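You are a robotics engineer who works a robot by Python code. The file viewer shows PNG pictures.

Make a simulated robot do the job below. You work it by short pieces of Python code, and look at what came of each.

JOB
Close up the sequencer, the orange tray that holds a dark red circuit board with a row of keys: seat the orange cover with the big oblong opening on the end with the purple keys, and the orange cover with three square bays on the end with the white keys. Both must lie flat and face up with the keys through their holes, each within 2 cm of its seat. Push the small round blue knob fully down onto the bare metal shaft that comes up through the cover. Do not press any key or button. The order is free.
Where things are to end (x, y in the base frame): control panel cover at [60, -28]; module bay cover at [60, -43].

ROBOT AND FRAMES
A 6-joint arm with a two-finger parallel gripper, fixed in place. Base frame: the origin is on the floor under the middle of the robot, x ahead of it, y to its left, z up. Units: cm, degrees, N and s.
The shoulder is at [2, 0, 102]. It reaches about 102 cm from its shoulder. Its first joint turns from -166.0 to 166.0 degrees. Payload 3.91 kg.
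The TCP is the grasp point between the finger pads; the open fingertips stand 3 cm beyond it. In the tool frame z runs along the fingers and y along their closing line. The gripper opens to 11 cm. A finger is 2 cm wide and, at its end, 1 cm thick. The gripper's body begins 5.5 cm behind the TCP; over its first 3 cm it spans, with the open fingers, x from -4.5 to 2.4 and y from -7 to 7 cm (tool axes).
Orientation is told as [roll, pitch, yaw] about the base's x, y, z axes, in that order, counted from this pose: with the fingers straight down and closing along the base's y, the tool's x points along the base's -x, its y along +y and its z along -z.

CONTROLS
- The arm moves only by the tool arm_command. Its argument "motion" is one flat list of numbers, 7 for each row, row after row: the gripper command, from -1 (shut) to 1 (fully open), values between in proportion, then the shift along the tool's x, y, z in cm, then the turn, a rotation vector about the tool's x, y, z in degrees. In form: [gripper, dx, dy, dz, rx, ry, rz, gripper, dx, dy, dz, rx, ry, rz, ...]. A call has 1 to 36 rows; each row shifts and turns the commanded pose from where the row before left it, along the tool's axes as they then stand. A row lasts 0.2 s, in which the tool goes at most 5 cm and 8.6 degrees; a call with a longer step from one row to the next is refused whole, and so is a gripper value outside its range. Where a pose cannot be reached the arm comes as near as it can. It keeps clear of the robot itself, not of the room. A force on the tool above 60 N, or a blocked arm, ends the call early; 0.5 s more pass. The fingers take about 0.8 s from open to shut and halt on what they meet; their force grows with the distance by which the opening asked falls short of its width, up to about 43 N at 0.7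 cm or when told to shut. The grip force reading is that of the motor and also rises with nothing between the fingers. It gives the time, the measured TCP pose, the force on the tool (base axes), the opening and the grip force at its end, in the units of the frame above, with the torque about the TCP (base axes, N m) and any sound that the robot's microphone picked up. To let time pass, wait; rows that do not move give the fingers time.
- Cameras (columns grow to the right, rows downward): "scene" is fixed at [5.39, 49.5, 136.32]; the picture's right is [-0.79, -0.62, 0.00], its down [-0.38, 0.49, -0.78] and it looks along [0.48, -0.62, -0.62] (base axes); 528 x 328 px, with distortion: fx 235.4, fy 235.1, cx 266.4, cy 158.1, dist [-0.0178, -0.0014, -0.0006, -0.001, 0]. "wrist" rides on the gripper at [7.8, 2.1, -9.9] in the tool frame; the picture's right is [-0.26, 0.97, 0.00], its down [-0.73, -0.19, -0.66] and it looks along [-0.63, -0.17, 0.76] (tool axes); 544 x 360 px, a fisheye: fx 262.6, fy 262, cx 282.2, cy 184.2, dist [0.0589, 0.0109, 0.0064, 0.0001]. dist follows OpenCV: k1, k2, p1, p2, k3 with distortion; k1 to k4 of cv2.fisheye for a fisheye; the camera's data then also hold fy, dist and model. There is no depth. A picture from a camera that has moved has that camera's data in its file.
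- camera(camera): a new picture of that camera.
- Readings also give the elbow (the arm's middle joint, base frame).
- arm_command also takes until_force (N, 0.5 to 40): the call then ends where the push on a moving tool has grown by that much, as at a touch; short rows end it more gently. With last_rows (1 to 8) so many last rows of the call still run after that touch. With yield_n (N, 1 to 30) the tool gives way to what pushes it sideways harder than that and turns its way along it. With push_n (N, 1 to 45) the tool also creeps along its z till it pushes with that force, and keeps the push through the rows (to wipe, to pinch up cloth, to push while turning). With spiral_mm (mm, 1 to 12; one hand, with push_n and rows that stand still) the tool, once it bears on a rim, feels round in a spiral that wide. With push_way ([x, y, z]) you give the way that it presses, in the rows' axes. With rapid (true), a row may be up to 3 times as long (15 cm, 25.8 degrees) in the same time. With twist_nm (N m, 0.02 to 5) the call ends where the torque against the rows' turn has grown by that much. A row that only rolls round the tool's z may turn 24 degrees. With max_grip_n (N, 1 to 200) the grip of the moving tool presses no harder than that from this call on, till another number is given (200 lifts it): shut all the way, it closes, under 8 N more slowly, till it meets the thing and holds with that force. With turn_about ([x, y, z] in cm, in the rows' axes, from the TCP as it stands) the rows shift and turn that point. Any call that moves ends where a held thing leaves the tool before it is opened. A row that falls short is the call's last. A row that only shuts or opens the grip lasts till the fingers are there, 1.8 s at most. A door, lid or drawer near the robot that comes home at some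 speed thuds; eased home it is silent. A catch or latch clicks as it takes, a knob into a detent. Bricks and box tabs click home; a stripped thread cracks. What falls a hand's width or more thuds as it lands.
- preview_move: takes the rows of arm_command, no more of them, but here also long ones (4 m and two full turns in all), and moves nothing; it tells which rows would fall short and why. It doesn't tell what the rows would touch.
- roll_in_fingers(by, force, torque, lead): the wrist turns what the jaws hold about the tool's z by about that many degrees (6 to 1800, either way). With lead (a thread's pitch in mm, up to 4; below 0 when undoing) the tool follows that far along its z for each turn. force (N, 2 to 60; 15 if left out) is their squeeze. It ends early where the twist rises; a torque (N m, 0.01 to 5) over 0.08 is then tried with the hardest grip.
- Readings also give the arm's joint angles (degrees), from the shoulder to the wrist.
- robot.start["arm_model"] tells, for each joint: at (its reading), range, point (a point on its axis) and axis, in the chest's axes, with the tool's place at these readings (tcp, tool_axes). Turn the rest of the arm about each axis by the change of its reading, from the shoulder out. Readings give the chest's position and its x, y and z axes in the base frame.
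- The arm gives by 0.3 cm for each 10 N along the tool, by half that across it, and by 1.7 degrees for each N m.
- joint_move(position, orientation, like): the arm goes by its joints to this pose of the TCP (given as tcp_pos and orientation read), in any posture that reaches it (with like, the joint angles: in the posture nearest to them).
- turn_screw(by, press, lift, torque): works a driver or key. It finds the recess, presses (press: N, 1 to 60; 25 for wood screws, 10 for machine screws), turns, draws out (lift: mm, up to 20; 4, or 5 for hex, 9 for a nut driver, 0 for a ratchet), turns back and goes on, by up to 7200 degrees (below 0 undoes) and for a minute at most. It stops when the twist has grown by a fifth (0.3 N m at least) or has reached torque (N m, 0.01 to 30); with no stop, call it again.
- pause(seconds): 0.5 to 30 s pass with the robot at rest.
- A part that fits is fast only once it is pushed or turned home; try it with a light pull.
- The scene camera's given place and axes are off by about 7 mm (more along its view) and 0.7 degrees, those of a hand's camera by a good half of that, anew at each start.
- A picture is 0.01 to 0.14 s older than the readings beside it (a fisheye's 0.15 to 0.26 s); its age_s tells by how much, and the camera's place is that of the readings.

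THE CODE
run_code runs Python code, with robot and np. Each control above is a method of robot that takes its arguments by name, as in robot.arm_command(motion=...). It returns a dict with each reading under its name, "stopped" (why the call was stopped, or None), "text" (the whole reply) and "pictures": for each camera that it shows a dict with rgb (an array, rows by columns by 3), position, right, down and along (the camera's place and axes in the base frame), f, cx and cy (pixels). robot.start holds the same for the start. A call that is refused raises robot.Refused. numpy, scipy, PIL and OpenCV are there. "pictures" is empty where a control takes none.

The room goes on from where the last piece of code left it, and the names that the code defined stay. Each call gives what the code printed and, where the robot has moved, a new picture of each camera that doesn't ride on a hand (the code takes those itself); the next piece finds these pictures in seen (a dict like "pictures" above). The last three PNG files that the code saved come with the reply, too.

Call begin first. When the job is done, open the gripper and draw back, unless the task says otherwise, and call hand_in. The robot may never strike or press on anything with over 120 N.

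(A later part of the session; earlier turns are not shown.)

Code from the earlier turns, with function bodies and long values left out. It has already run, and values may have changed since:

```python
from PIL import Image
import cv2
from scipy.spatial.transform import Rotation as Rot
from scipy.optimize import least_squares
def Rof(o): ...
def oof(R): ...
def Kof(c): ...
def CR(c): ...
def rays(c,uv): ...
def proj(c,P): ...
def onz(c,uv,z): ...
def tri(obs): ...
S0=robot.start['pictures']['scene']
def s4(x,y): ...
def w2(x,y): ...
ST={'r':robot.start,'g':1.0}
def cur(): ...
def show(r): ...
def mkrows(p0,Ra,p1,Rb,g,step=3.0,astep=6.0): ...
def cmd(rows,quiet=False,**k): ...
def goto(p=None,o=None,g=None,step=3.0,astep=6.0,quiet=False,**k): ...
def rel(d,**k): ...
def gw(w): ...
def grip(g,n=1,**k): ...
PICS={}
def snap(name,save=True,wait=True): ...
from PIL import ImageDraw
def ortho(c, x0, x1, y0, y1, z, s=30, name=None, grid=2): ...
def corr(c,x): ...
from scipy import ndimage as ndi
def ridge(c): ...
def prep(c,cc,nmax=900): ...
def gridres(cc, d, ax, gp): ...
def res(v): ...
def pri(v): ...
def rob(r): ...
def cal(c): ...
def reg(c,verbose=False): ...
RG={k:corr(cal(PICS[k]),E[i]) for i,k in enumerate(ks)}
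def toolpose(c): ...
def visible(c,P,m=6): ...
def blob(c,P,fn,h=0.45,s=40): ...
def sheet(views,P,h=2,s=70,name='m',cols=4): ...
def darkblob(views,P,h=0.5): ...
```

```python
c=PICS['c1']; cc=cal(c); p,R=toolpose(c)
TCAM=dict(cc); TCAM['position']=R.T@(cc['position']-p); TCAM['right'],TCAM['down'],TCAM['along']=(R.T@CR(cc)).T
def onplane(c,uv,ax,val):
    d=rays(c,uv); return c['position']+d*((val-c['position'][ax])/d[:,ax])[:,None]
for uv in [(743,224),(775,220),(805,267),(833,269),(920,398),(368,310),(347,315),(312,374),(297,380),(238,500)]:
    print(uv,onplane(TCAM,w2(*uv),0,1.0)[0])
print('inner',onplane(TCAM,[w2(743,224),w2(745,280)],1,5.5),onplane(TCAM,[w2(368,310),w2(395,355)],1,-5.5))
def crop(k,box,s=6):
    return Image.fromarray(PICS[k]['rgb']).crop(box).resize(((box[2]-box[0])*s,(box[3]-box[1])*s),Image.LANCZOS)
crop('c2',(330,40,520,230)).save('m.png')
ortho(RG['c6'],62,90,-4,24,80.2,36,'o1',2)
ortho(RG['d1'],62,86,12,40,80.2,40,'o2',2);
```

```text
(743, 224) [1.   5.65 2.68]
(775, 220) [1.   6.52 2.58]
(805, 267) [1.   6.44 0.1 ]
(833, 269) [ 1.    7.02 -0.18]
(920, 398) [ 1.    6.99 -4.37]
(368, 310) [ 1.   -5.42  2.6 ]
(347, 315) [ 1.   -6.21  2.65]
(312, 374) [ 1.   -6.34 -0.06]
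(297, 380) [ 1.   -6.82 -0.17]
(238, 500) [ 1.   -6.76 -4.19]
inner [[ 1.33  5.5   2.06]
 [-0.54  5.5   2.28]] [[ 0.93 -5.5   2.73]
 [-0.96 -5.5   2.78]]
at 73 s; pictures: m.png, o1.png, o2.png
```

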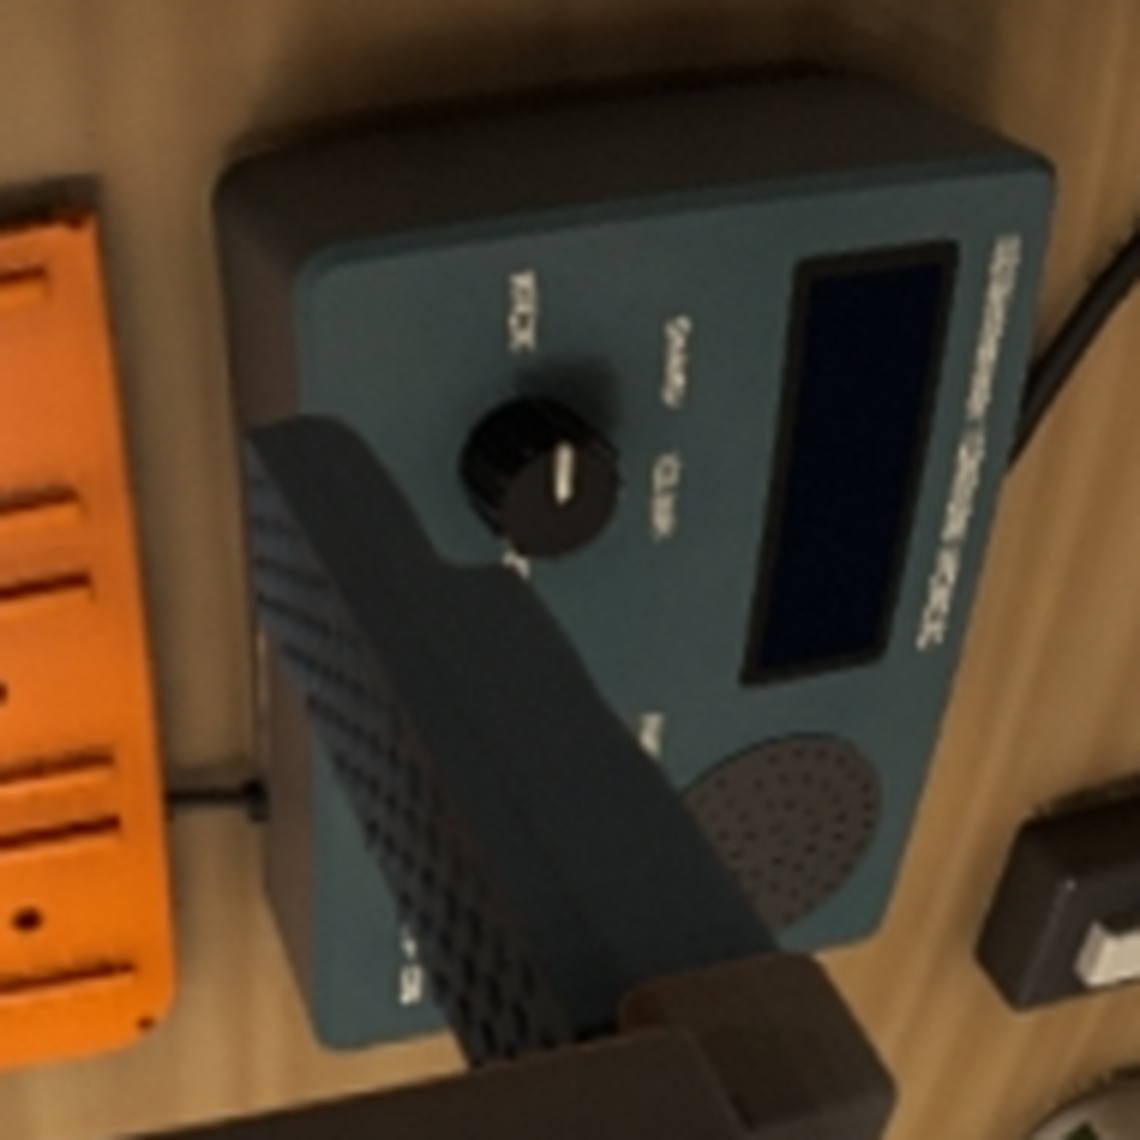

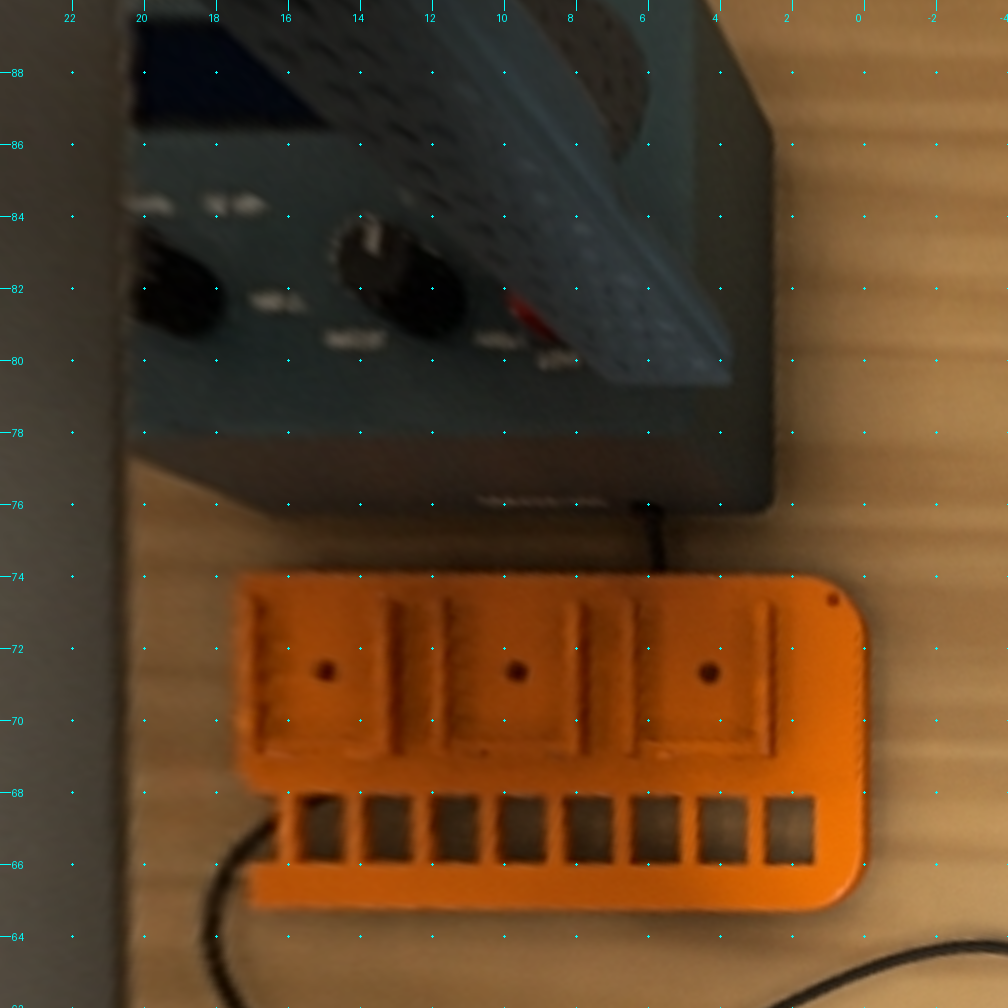

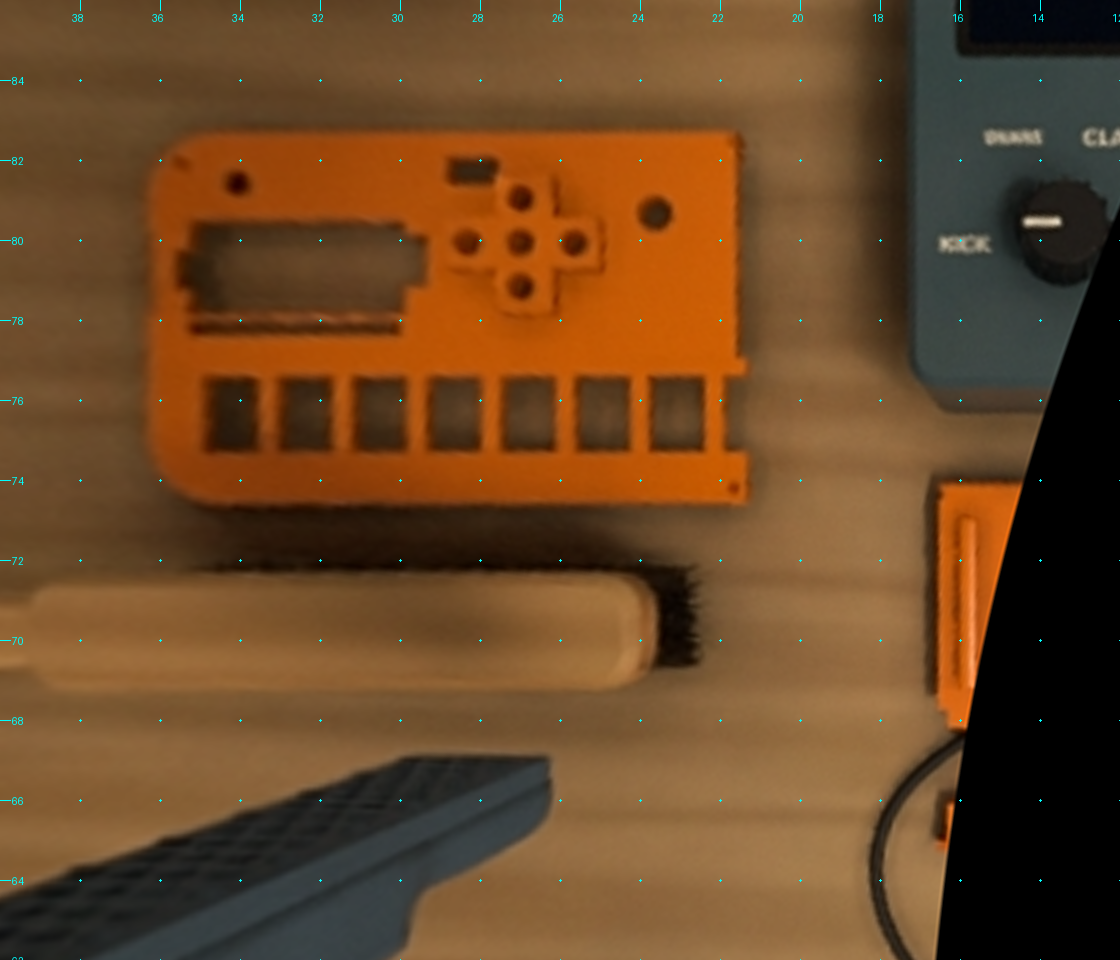

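```python
def go(p=None,o=None,**k):
    r=goto(p,o,quiet=True,**k); q,R=cur()
    if p is not None and np.linalg.norm(q-np.array(p))>0.6: show(r); raise RuntimeError('fell short')
    if o is not None and np.degrees(Rot.from_matrix(R.T@(np.array(o) if np.ndim(o)==2 else Rof(o))).magnitude())>2: show(r); raise RuntimeError('fell short')
    return r
go([62,10,96],[0,0,90])
go([60,6,93],[0,-10,0])
go([60.5,6,86.5],[0,-32,0]); snap('c7')
crop('c7',(190,90,400,230),6).save('m.png')
go([60,6,93],[0,0,0])
for wd in [9.6,6,3,0]:
    grip(gw(wd),quiet=True); snap('f%g'%wd,False); print(ST['r']['width'])
grip(1,quiet=True); snap('f11',False)
Image.fromarray(np.vstack([np.hstack([np.array(crop(k,(160,90,430,230),2)) for k in row]) for row in [['f11','f9.6'],['f6','f3'],['f0','f0']]])).save('o1.png')
```

```text
9.58
5.99
2.98
0.0
at 89 s; pictures: scene, c7.png, m.png, o1.png
```

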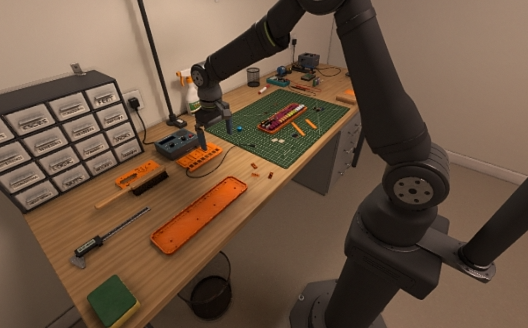

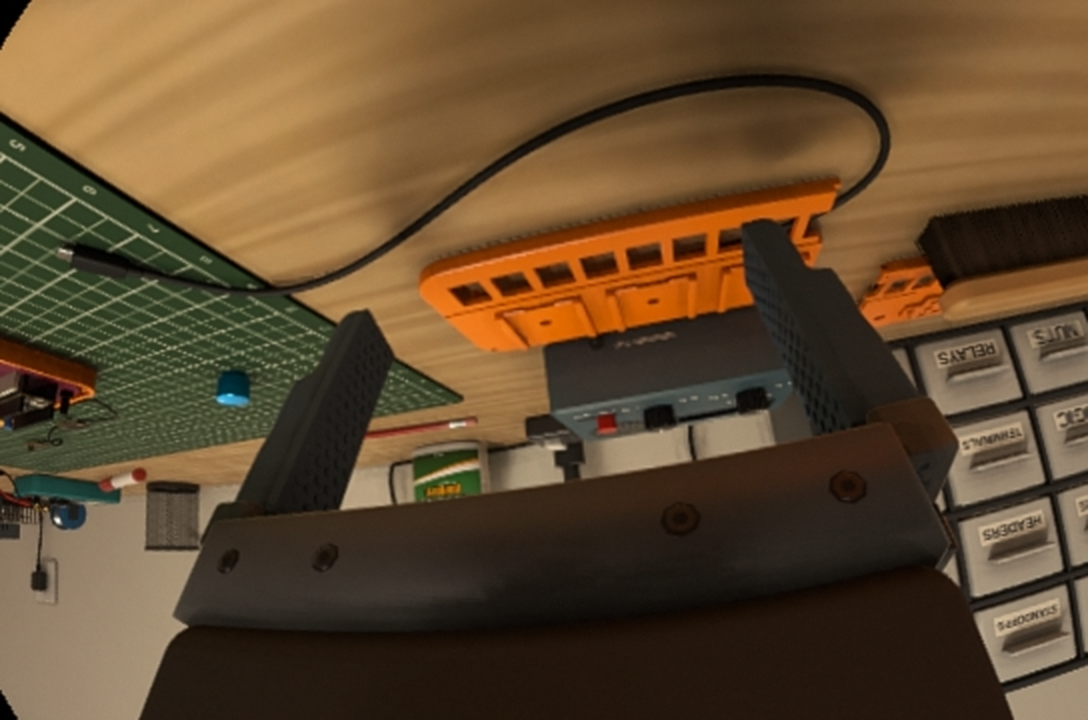

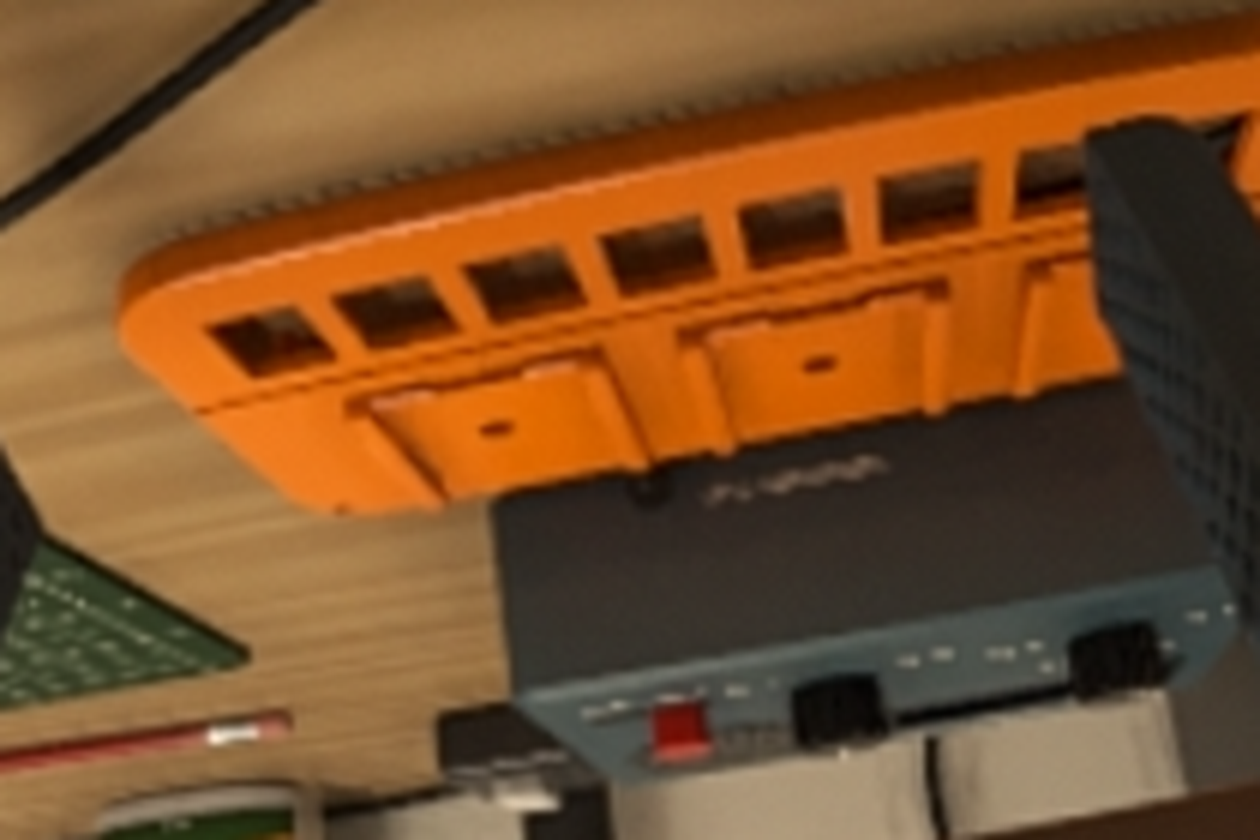

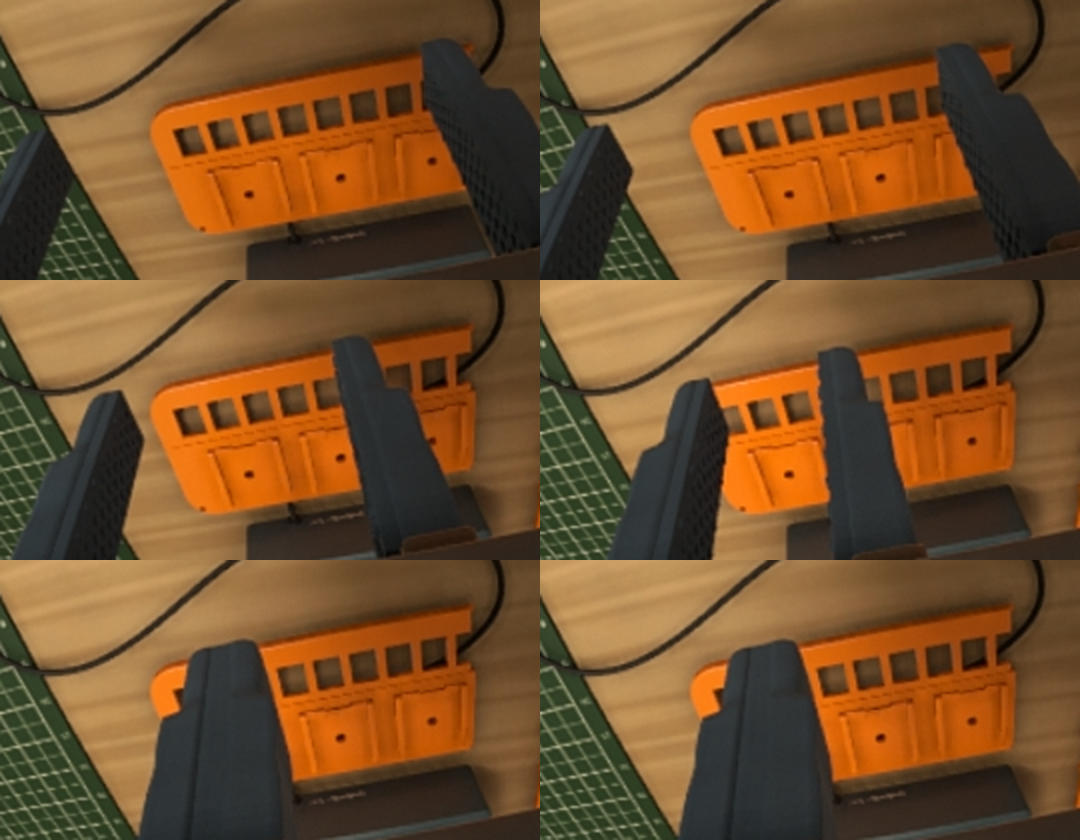

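```python
def planeview(c,O,U,V,u0,u1,v0,v1,s,name=None,grid=0.5,lab=(0,0)):
    W=int((u1-u0)*s);H=int((v1-v0)*s)
    vv,uu=np.meshgrid(v1-(np.arange(H)+.5)/s,u0+(np.arange(W)+.5)/s,indexing='ij')
    P=np.array(O,float)+uu[...,None]*np.array(U,float)+vv[...,None]*np.array(V,float)
    uv=proj(c,P.reshape(-1,3)).reshape(H,W,2).astype(np.float32)
    I=Image.fromarray(cv2.remap(c['rgb'],uv[...,0],uv[...,1],cv2.INTER_CUBIC));d=ImageDraw.Draw(I)
    if grid:
      for v in np.arange(np.ceil(v0/grid)*grid,v1,grid):
        y=(v1-v)*s; d.text((2,y-5),'%g'%v,fill='cyan')
        for u in np.arange(np.ceil(u0),u1,1): x=(u-u0)*s; d.line([x-2,y,x+2,y],fill='cyan')
      for u in np.arange(np.ceil(u0),u1,1): d.text(((u-u0)*s,2),'%g'%u,fill='cyan')
    if name: I.save(name+'.png')
    return np.array(I)
RG['c7']=cal(PICS['c7'])
a=planeview(RG['c7'],[64.95,0,0],[0,-1,0],[0,0,1],-17,1,79,83,70)
b=planeview(RG['c4'],[64.95,0,0],[0,-1,0],[0,0,1],-17,1,79,83,70)
c_=planeview(RG['c2'],[0,16.45,0],[-1,0,0],[0,0,1],-78,-60,79,83,70)
d_=planeview(RG['c6'],[0,0.0,0],[1,0,0],[0,0,1],60,78,79,83,70)
Image.fromarray(np.vstack([a,b,c_,d_])).save('m.png')
# fingertip corner from the openings
ob=[]
for k,uv in {'f11':(422,43),'f9.6':(937-540,48),'f6':(332,341-280),'f3':(818-540,353-280)}.items():
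    t=dict(TCAM); t['position']=TCAM['position']-np.array([0,PICS[k]['w']/2,0]); ob.append((t,(160+(uv[0]+.5)/2-.5,90+(uv[1]+.5)/2-.5)))
for k,uv in {'f9.6':(605-540,125),'f6':(121,390-280),'f3':(709-540,379-280),'f11':(48,130)}.items():
    t=dict(TCAM); t['position']=TCAM['position']+np.array([0,PICS[k]['w']/2,0]); ob.append((t,(160+(uv[0]+.5)/2-.5,90+(uv[1]+.5)/2-.5)))
print(tri(ob),tri(ob[:4]),tri(ob[4:]))
print(TCAM['position'])
```

```text
(array([1.11, 0.11, 2.47]), [0.04, 0.03, 0.03, 0.06, 0.05, 0.0, 0.05, 0.06]) (array([0.97, 0.15, 2.77]), [0.01, 0.01, 0.0, 0.02]) (array([1.03, 0.04, 2.58]), [0.04, 0.02, 0.02, 0.05])
[ 7.81  2.62 -9.96]
at 89 s; pictures: m.png
```

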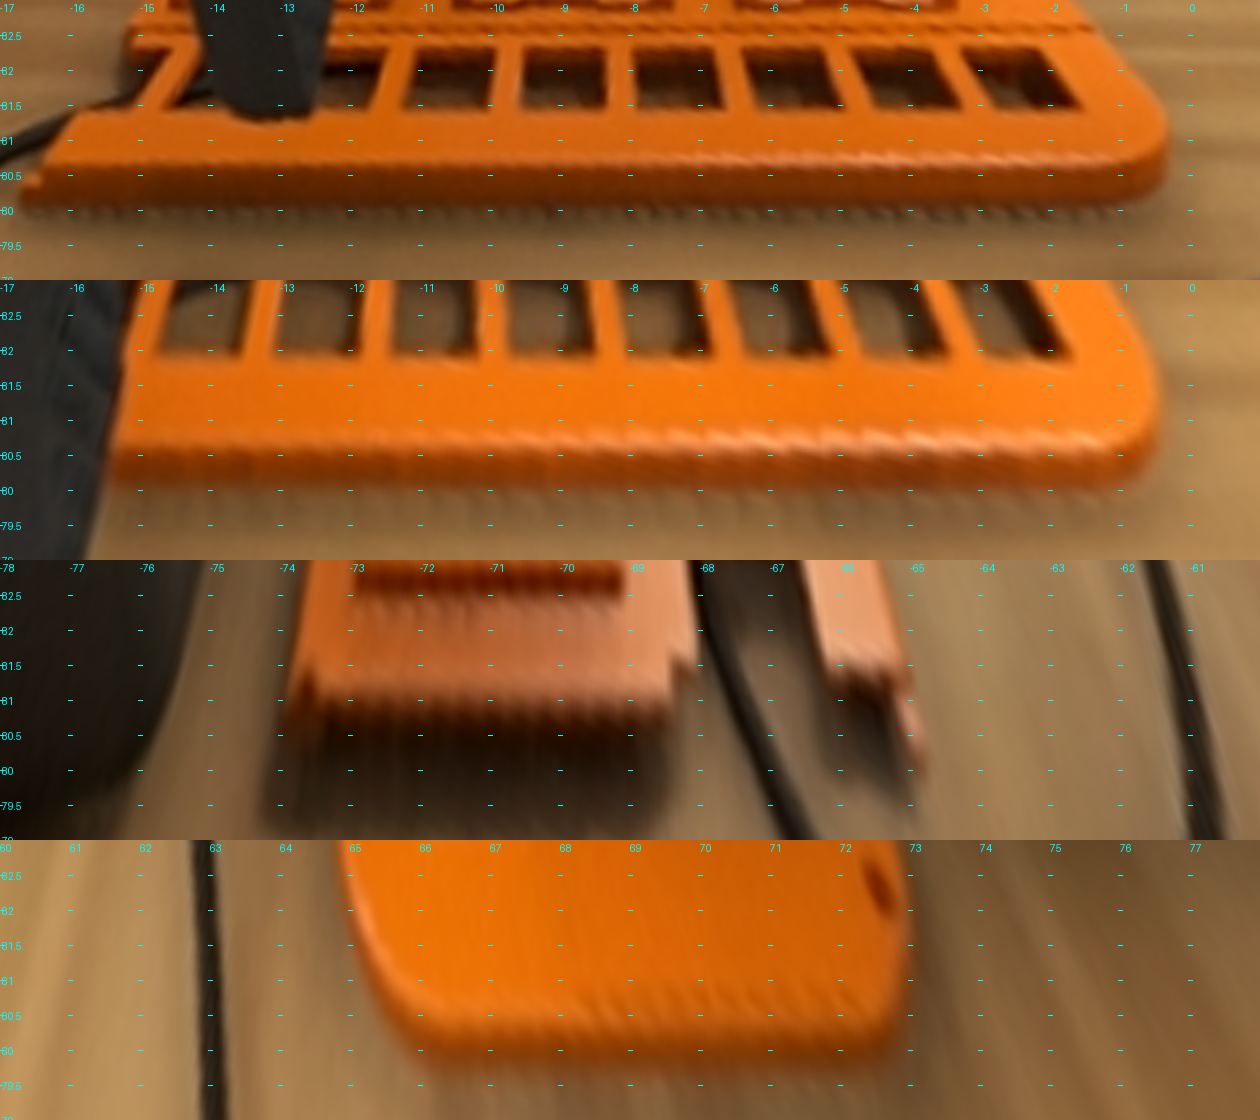

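```python
def samp(img,uv): return ndi.map_coordinates(img,[uv[...,1],uv[...,0]],order=3,mode='nearest')
def rectpts(cx,cy,a,b,z,n=4,sign=1,sides=(0,1,2,3)):
    # edge points, with normals that point outward (sign=1) or inward
    P=[];N=[]
    for t in np.linspace(-0.28,0.28,n):
        L=[((cx+a/2,cy+t*b,z),(1,0,0)),((cx-a/2,cy+t*b,z),(-1,0,0)),((cx+t*a,cy+b/2,z),(0,1,0)),((cx+t*a,cy-b/2,z),(0,-1,0))]
        for s in sides: P.append(L[s][0]);N.append(L[s][1])
    return np.array(P,float),np.array(N,float)*sign
def circpts(cx,cy,r,z,n=10,sign=1):
    t=np.arange(n)/n*2*np.pi; N=np.c_[np.cos(t),np.sin(t),0*t]; return np.array([cx,cy,z])+r*N,N*sign
def findedges(c,img,P,N,rng=2.5,minc=6):
    # N points to the bright side
    T=np.cross(N,[0,0,1.]); uv=proj(c,P); t=proj(c,P+0.02*T)-uv; t/=np.linalg.norm(t,axis=1)[:,None]
    n=np.c_[-t[:,1],t[:,0]]; n*=np.sign(((proj(c,P+0.02*N)-uv)*n).sum(1))[:,None]
    s=np.arange(-rng-1,rng+1.01,0.1)
    pr=sum(samp(img,uv[:,None]+s[None,:,None]*n[:,None]+q*t[:,None]) for q in (-.8,0,.8))/3
    g=ndi.gaussian_filter1d(pr,5,axis=1,order=1,mode='nearest')*10; g[:,np.abs(s)>rng]=-1e3
    j=g.argmax(1); ok=(g.max(1)>minc)&(np.abs(s[j])<rng-0.15)
    return uv+s[j][:,None]*n,n,ok
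def lin(c): return (c['rgb']/255.)**1.6*255
def Tm(x): return Rot.from_euler('xyz',x[3:6],degrees=True).as_matrix()
def vismask(c,P):
    uv=proj(c,P); u,v=uv.T
    m=(u>5)&(u<539)&(v>5)&(v<252-(u-130)*(258-213)/(445-130))
    # fingers as boxes in the tool frame
    w=c['w']/2; M=np.zeros((360,544),np.uint8)
    for sg in (1,-1):
        for (z0,z1,th) in ((2.9,0,1.05),(0.1,-5.5,1.55)):
            B=np.array([[x,0.1+sg*(w+y),z] for x in (-1.05,1.05) for y in (0,th) for z in (z0,z1)])
            cv2.fillConvexPoly(M,cv2.convexHull(proj(TCAM,B).round().astype(np.int32)),1)
    M=cv2.dilate(M,np.ones((7,7),np.uint8))
    return m&(M[np.clip(v,0,359).astype(int),np.clip(u,0,543).astype(int)]==0)
def fitmodel(model,v0,views,chan,pri=None,its=(3,2.5,2,2),verbose=True):
    v=np.array(v0,float)
    for rng in its:
        P,N=model(v); D=[]
        for c in views:
            uv,n,ok=findedges(c,chan(c),P,N,rng); ok&=vismask(c,P); D.append((c,uv[ok],n[ok],ok))
        def rs(v):
            P,N=model(v); r=np.concatenate([((proj(c,P[ok])-uv)*n).sum(1) for c,uv,n,ok in D])
            return np.r_[rob(r/0.25),pri(v) if pri else []]
        s=least_squares(rs,v); v=s.x
    P,N=model(v); r=np.concatenate([((proj(c,P[ok])-uv)*n).sum(1) for c,uv,n,ok in D])
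    if verbose: print('n',len(r),'med',np.median(np.abs(r)).round(3),np.round(v,3).tolist())
    return v
def keymodel(idx):
    def m(v):
        L=[rectpts(0,-1.8*(i-8),v[4],v[5],0,sign=-1) for i in idx]; P=np.vstack([l[0] for l in L]);N=np.vstack([l[1] for l in L])
        R=Tm([0,0,0,0,0,v[3]]); return P@R.T+v[:3],N@R.T
    return m
bv=[RG[k] for k in RG if k[0]=='b']
KV=fitmodel(keymodel(range(4,16)),[58.1,-37.02,83.05,0.07,1.72,1.2],bv,lambda c:lin(c)[...,1])
for idx in (range(4,8),range(8,12),range(12,16)): fitmodel(keymodel(idx),KV,bv,lambda c:lin(c)[...,1],pri=lambda v:[(v[3]-KV[3])/0.01])
def holemodel(n):
    def m(v):
        L=[rectpts(0,-1.8*i,v[6],v[7],0) for i in range(n)]; P=np.vstack([l[0] for l in L]);N=np.vstack([l[1] for l in L])
        R=Tm(v); return P@R.T+v[:3],N@R.T
    return m
red=lambda c:lin(c)[...,0]
pr=lambda v:[v[3]/0.05,v[4]/0.05]
BV=fitmodel(holemodel(8),[67.05,14.45,80.85,0,0,0,1.85,1.33],[RG[k] for k in ['c1','c2','c3','c4','c5','c6','c7']],red,pr)
CV=fitmodel(holemodel(7),[75.5,33.6,80.85,0,0,0,1.85,1.33],[RG[k] for k in ['d1','d2','d3','d4','d5','a4']],red,pr)
```

```text
n 1809 med 0.2 [58.073, -37.015, 83.067, 0.114, 1.719, 1.081]
n 683 med 0.199 [58.072, -37.014, 83.066, 0.113, 1.719, 1.075]
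n 640 med 0.2 [58.076, -37.016, 83.065, 0.113, 1.714, 1.083]
n 486 med 0.221 [58.072, -37.016, 83.071, 0.113, 1.73, 1.086]
n 872 med 0.207 [66.974, 14.379, 80.836, -0.029, -0.002, -0.308, 1.871, 1.375]
n 672 med 0.203 [75.496, 33.579, 80.925, -0.025, 0.001, 0.051, 1.865, 1.373]
at 89 s; pictures: none, as the robot has not moved
```

```python
def outmodel(V,ys):
    def m(v):
        P=np.array([[v[0],y,-0.05] for y in ys]+[[v[1],y,0] for y in ys]); N=np.array([[1.,0,0]]*len(ys)+[[-1.,0,0]]*len(ys))
        R=Tm(V); return P@R.T+V[:3],N@R.T
    return m
orng=lambda c:(c['rgb'][...,0].astype(float)-c['rgb'][...,2])
BO=fitmodel(outmodel(BV,np.linspace(-12,1,20)),[-2.05,6.95],[RG[k] for k in ['c1','c2','c5','c6']],orng)
CO=fitmodel(outmodel(CV,np.linspace(-11.5,0,20)),[-2.1,6.9],[RG[k] for k in ['d1','d2','d3','d4']],orng)
def look(name=None,save=False):
    c=snap(name or 'tmp',save); p,R=toolpose(c); return c,p,R
def delta(p0,Ra,p1,Rb,step=2.0,astep=5,**k):
    return cmd(mkrows(p0,Ra,np.array(p1,float),Rb,ST['g'],step,astep),**k)
def fine(p,o,n=3,tol=0.04,atol=0.12,name=None):
    Rb=np.array(o) if np.ndim(o)==2 else Rof(o); p=np.array(p,float)
    for i in range(n+1):
        c,q,R=look(name); e=np.linalg.norm(q-p); a=np.degrees(Rot.from_matrix(R.T@Rb).magnitude())
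        print('  at',q,oof(R),'err %.3f %.2f'%(e,a))
        if (e<tol and a<atol) or i==n: break
        r=delta(q,R,p,Rb,quiet=True)
        if r['stopped']: break
    return c,q,R
go([62,8,94],[0,0,60]); go([69.2,8.3,90],[0,0,89.7],g=gw(10.0))
c,q,R=fine([69.2,8.3,88],[0,0,89.7],name='e1'); print(ST['r']['width'])
```

```text
n 160 med 0.301 [-2.171, 6.909]
n 160 med 0.2 [-2.182, 6.828]
  at [69.34  8.26 89.85] [-0.09 -0.1  89.69] err 1.854 0.13
  at [69.3   8.32 88.19] [ 0.21  0.09 89.66] err 0.217 0.24
  at [69.09  8.31 87.92] [-0.13 -0.05 89.59] err 0.137 0.18
  at [69.04  8.28 88.1 ] [-0.16 -0.09 89.74] err 0.188 0.19
9.97
at 96 s; pictures: scene
```

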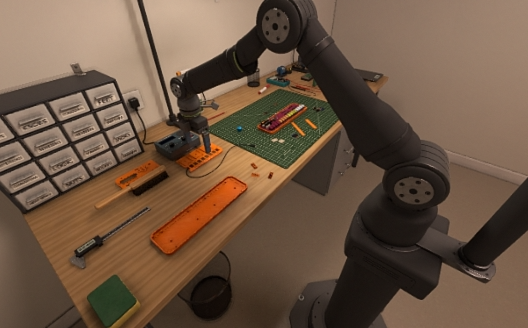

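```python
def tcam(c):
    t=dict(c); 
    for k in ('position','right','down','along'): t[k]=TCAM[k]
    return t
def covmodel(n,V,O,ys,hs=None):
    L=[rectpts(0,-1.8*i,V[6],V[7],0) for i in range(n)]; P=np.vstack([l[0] for l in L]);N=np.vstack([l[1] for l in L])
    return P,N
BP,BN=covmodel(8,BV,BO,None); CP,CN=covmodel(7,CV,CO,None)
def rigid(P,N):
    def m(v):
        R=Tm(v); return P@R.T+v[:3],N@R.T
    return m
def relbay(c,flat=True):
    cc=cal(c); v=fitmodel(rigid(BP,BN),BV[:6],[cc],red,lambda v:[v[3]/0.1,v[4]/0.1],verbose=False)
    p,R=toolpose(c); Rv=Tm(v); Rb=Tm(BV)
    return Rb@Rv.T@(p-v[:3])+BV[:3],Rb@Rv.T@R
c,q,R=look('e1',True); print(q,oof(R)); p,R2=relbay(c); print('vis',p,oof(R2))
for d in [(0,0,0),(0,0,0),(0,-0.1,0),(0,-0.1,0),(0,0.1,0),(0.1,0,0),(0,0,0.1),(0,0,0.1),(0,0,0)]:
    cmd([[ST['g'],*d,0,0,0]],quiet=True); c,q,R=look(); p,R2=relbay(c); print(d,'rd',ST['r']['tcp_pos'],'cam',q,oof(R),'vis',p,oof(R2))
```

```text
[69.04  8.28 88.1 ] [-0.16 -0.09 89.74]
vis [69.13  8.32 87.94] [-0.16 -0.04 89.63]
(0, 0, 0) rd [69.04, 8.27, 88.1] cam [69.04  8.28 88.1 ] [-0.16 -0.09 89.74] vis [69.13  8.32 87.94] [-0.16 -0.03 89.63]
(0, 0, 0) rd [69.04, 8.27, 88.1] cam [69.04  8.28 88.1 ] [-0.16 -0.09 89.74] vis [69.13  8.32 87.94] [-0.16 -0.04 89.62]
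(0, -0.1, 0) rd [69.17, 8.28, 88.07] cam [69.26  8.37 88.05] [-0.07 -0.07 89.67] vis [69.29  8.3  87.93] [-0.07 -0.05 89.63]
(0, -0.1, 0) rd [69.26, 8.36, 88.03] cam [69.33  8.26 87.97] [-0.14 -0.2  89.64] vis [69.36  8.36 87.92] [-0.14 -0.14 89.62]
(0, 0.1, 0) rd [69.19, 8.29, 88.06] cam [69.26  8.3  88.11] [-0.12 -0.16 89.64] vis [69.28  8.29 87.94] [-0.13 -0.11 89.64]
(0.1, 0, 0) rd [69.23, 8.04, 88.04] cam [69.18  8.01 88.09] [-0.09 -0.14 89.64] vis [69.31  8.12 87.92] [-0.08 -0.11 89.6 ]
(0, 0, 0.1) rd [69.26, 8.06, 87.93] cam [69.19  8.07 87.82] [-0.12 -0.14 89.69] vis [69.3   8.12 87.82] [-0.12 -0.08 89.62]
(0, 0, 0.1) rd [69.19, 8.03, 87.85] cam [69.19  8.1  87.91] [-0.09 -0.1  89.68] vis [69.3   8.12 87.73] [-0.09 -0.04 89.62]
(0, 0, 0) rd [69.2, 8.03, 87.85] cam [69.19  8.1  87.91] [-0.1  -0.1  89.68] vis [69.31  8.12 87.73] [-0.1  -0.04 89.61]
at 105 s; pictures: scene, e1.png
```

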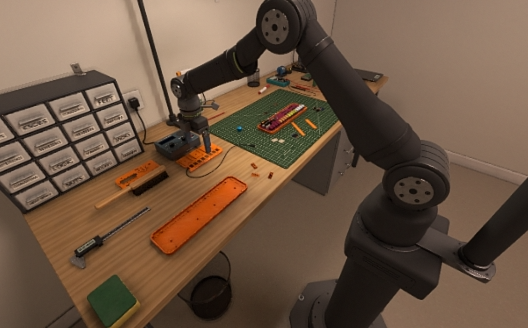

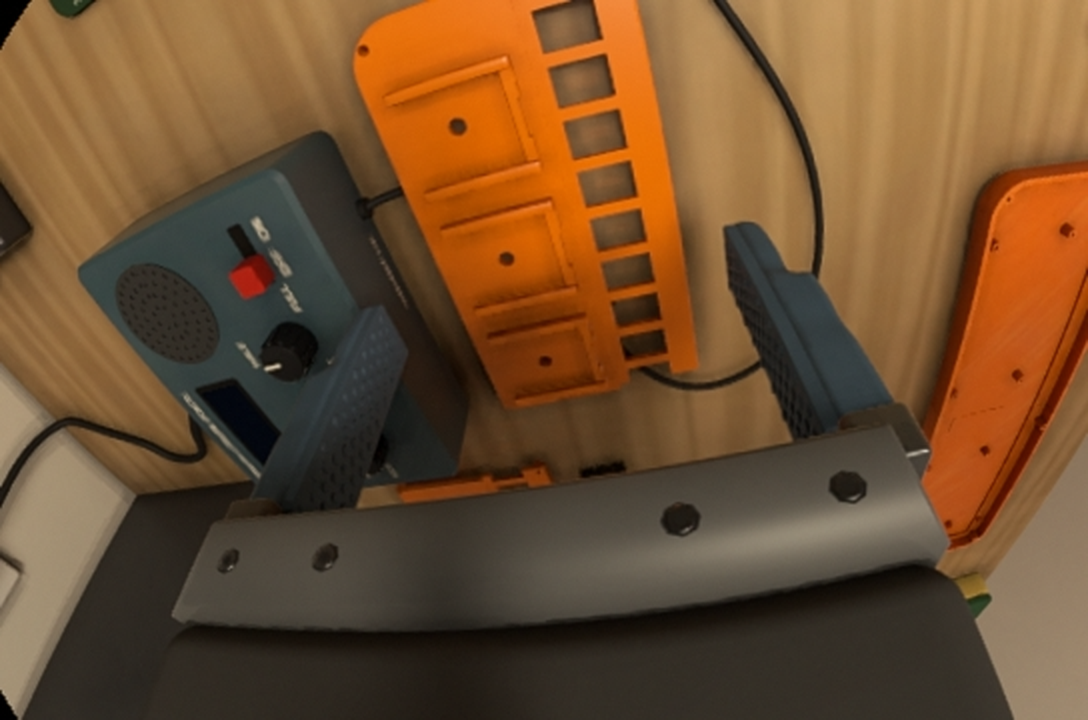

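```python
def servo(est,p,o,n=3,tol=0.05,atol=0.12,name=None,**k):
    Rb=np.array(o) if np.ndim(o)==2 else Rof(o); p=np.array(p,float)
    for i in range(n+1):
        c=snap(name or 'tmp',bool(name)); q,R=est(c); e=np.linalg.norm(q-p); a=np.degrees(Rot.from_matrix(R.T@Rb).magnitude())
        print('  at',q,oof(R),'err %.3f %.2f'%(e,a),'F',ST['r']['ft_force'])
        if (e<tol and a<atol) or i==n: break
        r=delta(q,R,p,Rb,quiet=True,**k)
        if r['stopped']: break
    return c,q,R
c,q,R=servo(relbay,[69.2,8.3,87.5],[0,0,89.7],n=1)
delta(q,R,[69.2,8.3,84.4],Rof([0,0,89.7]),step=0.5,until_force=4)
c,q,R=servo(relbay,[69.2,8.3,84.4],[0,0,89.7],n=1,name='e2',tol=0.08)
crop('e2',(130,60,430,260),4).save('m.png')
```

```text
at [69.31  8.12 87.73] [-0.1  -0.05 89.61] err 0.312 0.15 F [0.0, -0.8, -1.4]
  at [69.21  8.31 87.49] [ 0.27  0.25 89.6 ] err 0.012 0.38 F [-0.8, -0.5, -0.2]
t 108.3 p [68.93, 8.23, 84.43] o [0.0, -0.2, 89.7] F [0.5, -0.1, 1.1] T [0.0, -0.03, -0.01] w 9.97 gf 0.0 stop None
  at [69.16  8.24 84.36] [-0.03 -0.07 89.62] err 0.079 0.11 F [0.8, -1.4, 0.7]
at 109 s; pictures: scene, e2.png, m.png
```

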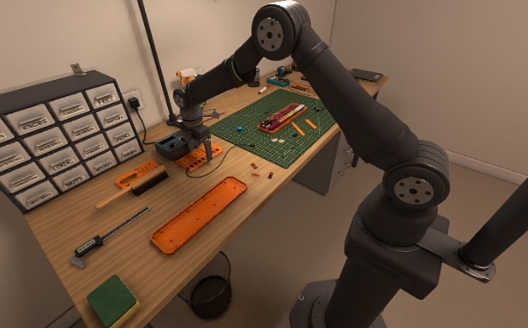

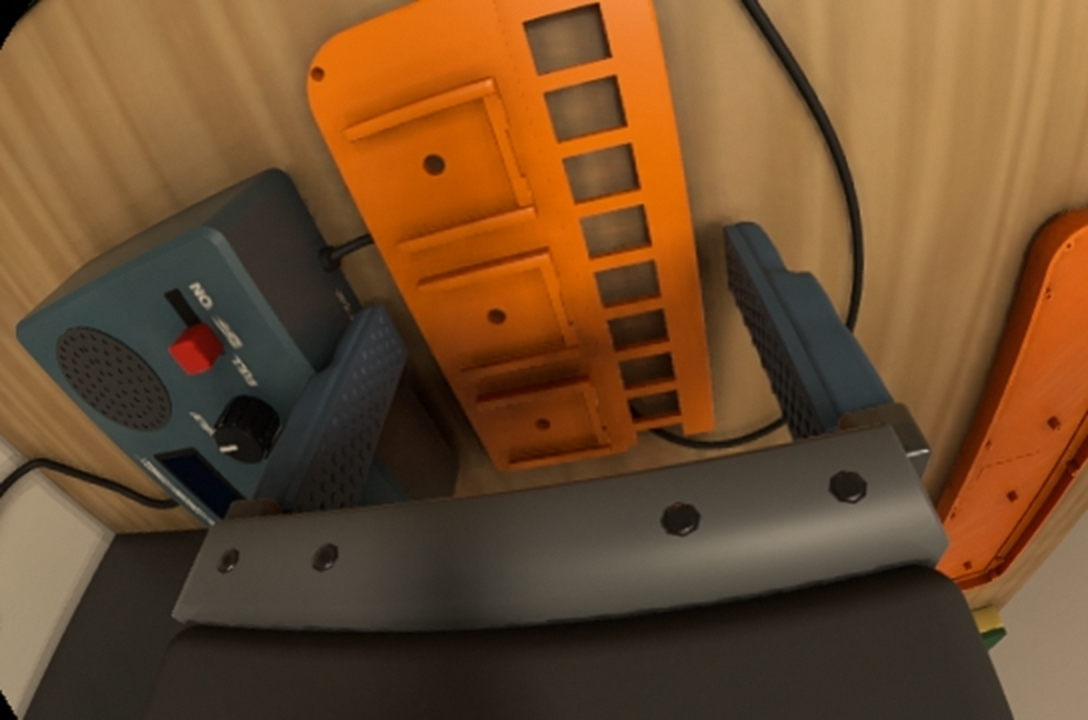

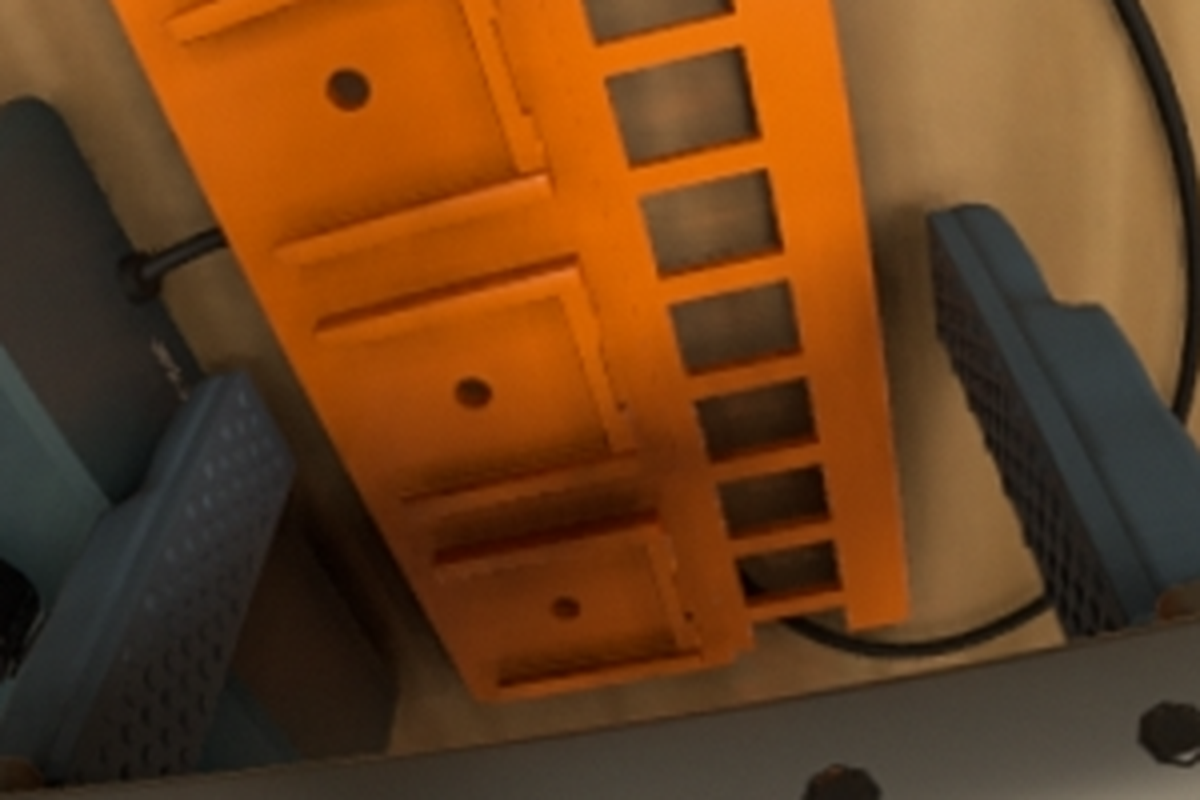

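```python
r=cmd([[ST['g'],0,0,0.15,0,0,0]]*11,until_force=3)
c=snap('e3'); q,R=relbay(c); print(q,oof(R)); show(ST['r'])
```

```text
t 110.1 p [69.14, 8.13, 84.24] o [-0.1, -0.2, 89.7] F [-0.7, 0.0, 0.8] T [0.01, -0.02, -0.04] w 9.97 gf 0.0 stop stopped in row 4: the force on the tool changed by as much as was asked; the commanded pose now lies on the row's line, as far along as the tool got
   > stopped in row 4: the force on the tool changed by as much as was asked; the commanded pose now lies on the row's line, as far along as the tool got
[69.18  8.24 84.19] [-0.14 -0.11 89.6 ]
t 110.6 p [69.14, 8.13, 84.24] o [-0.1, -0.2, 89.7] F [-0.1, -0.1, 0.3] T [0.01, -0.03, 0.0] w 9.97 gf 0.1 stop None
   > mean force: [0.21, -0.05, 0.38]
at 111 s; pictures: scene, e3.png
```

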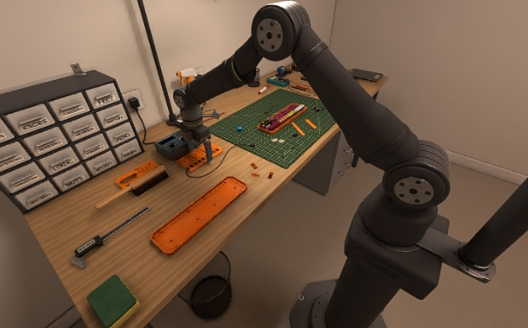

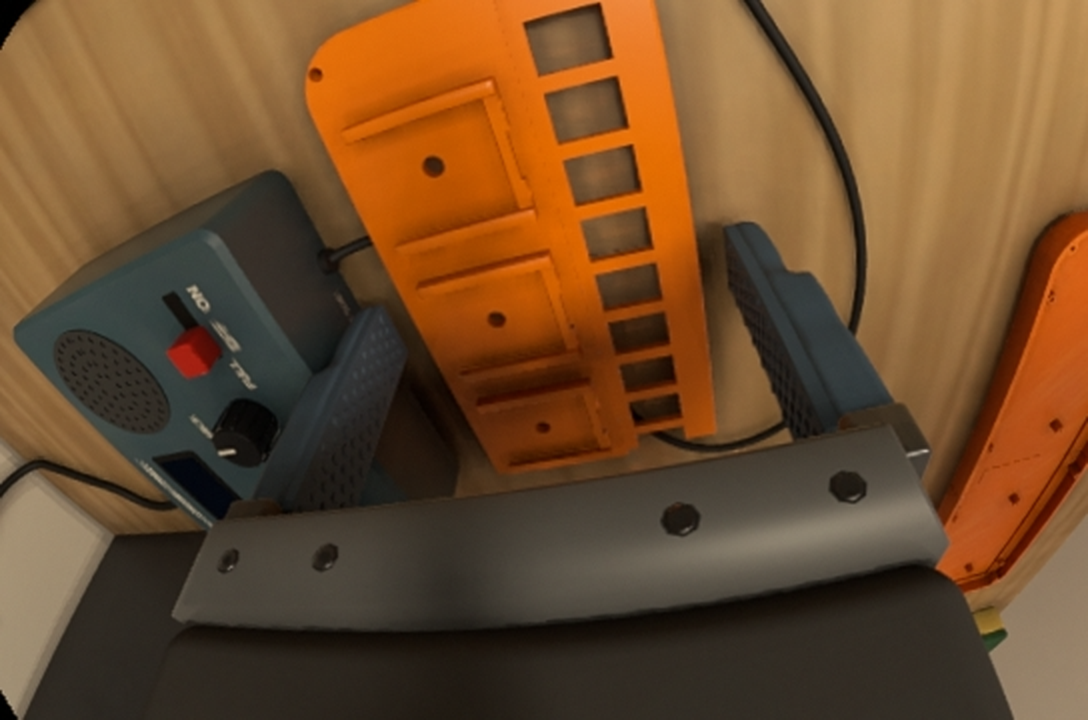

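```python
def camat(c,p,R):
    d=dict(c); d['position']=p+R@TCAM['position']; d['right'],d['down'],d['along']=(R@CR(TCAM)).T; return d
for k in ['e1','e2','e3']: RG[k]=camat(PICS[k],*relbay(PICS[k]))
for z in (83.8,):
    Image.fromarray(np.vstack([np.hstack([planeview(RG[k],[0,0,z],[0,-1,0],[1,0,0],-17,-1,73,79,40,grid=1) for k in row]) for row in [['e3','e1'],['c6','c5'],['c1','c2'],['d1','c7']]])).save('m.png')
planeview(RG['e3'],[0,7.24,0],[1,0,0],[0,0,1],72,78,80,88,100,'o1');
```

```text
at 111 s; pictures: m.png, o1.png
```

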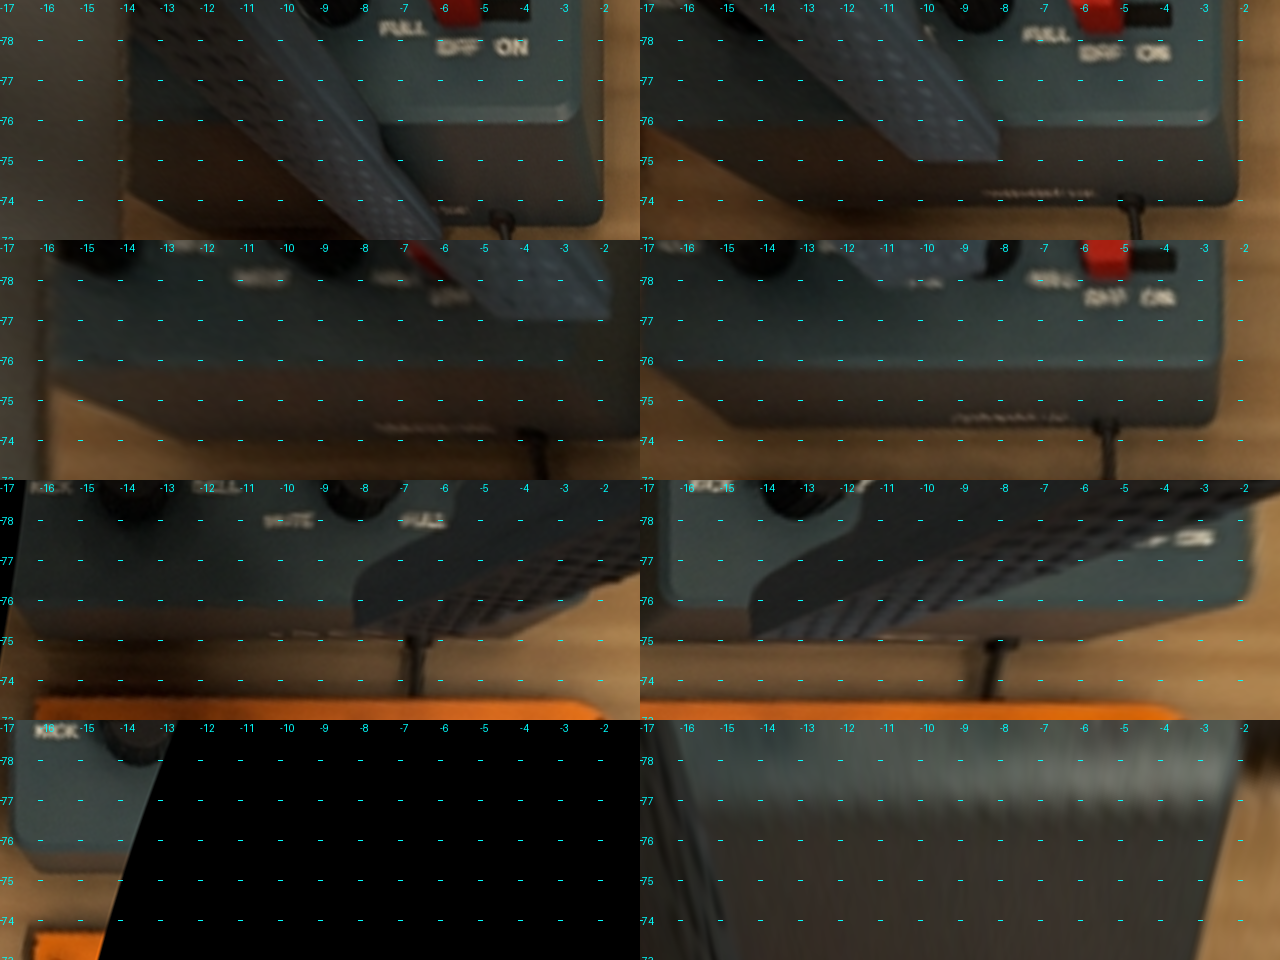

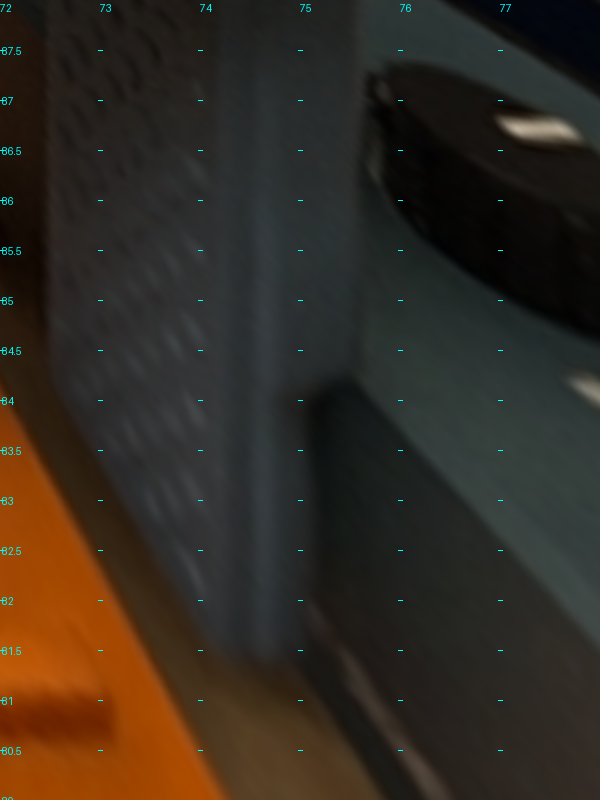

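```python
cmd([[ST['g'],0,0,-0.3,0,0,0]],quiet=True)
c,q,R=servo(relbay,[68.98,8.3,84.5],[0,0,89.7],n=3,tol=0.06,atol=0.3)
r=cmd([[ST['g'],0,0,0.15,0,0,0]]*12,until_force=3)
c=snap('e4'); q,R=relbay(c); print(q,oof(R)); show(ST['r'])
```

```text
at [69.13  8.22 84.43] [-0.07 -0.06 89.62] err 0.185 0.12 F [-0.7, -0.3, 1.2]
  at [69.    8.24 84.53] [-0.07 -0.1  90.13] err 0.073 0.44 F [-1.1, -0.9, 0.6]
  at [68.89  8.35 84.53] [-0.17 -0.05 89.58] err 0.101 0.21 F [0.2, 0.5, -0.4]
  at [69.03  8.34 84.5 ] [ 0.37  0.23 89.62] err 0.069 0.44 F [-0.2, -0.3, -0.3]
t 117.8 p [68.92, 8.36, 82.97] o [0.3, 0.1, 89.6] F [0.2, 0.5, 0.8] T [0.0, -0.01, 0.0] w 9.97 gf 0.0 stop stopped in row 12: the force on the tool changed by as much as was asked; the commanded pose now lies on the row's line, as far along as the tool got
   > stopped in row 12: the force on the tool changed by as much as was asked; the commanded pose now lies on the row's line, as far along as the tool got
[69.1   8.38 82.9 ] [ 0.22  0.19 89.62]
t 118.3 p [68.92, 8.36, 82.97] o [0.4, 0.2, 89.6] F [0.0, -0.4, 0.6] T [0.01, -0.02, 0.0] w 9.97 gf 0.1 stop None
   > mean force: [-0.74, -0.06, 0.56]
at 118 s; pictures: scene, e4.png
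```

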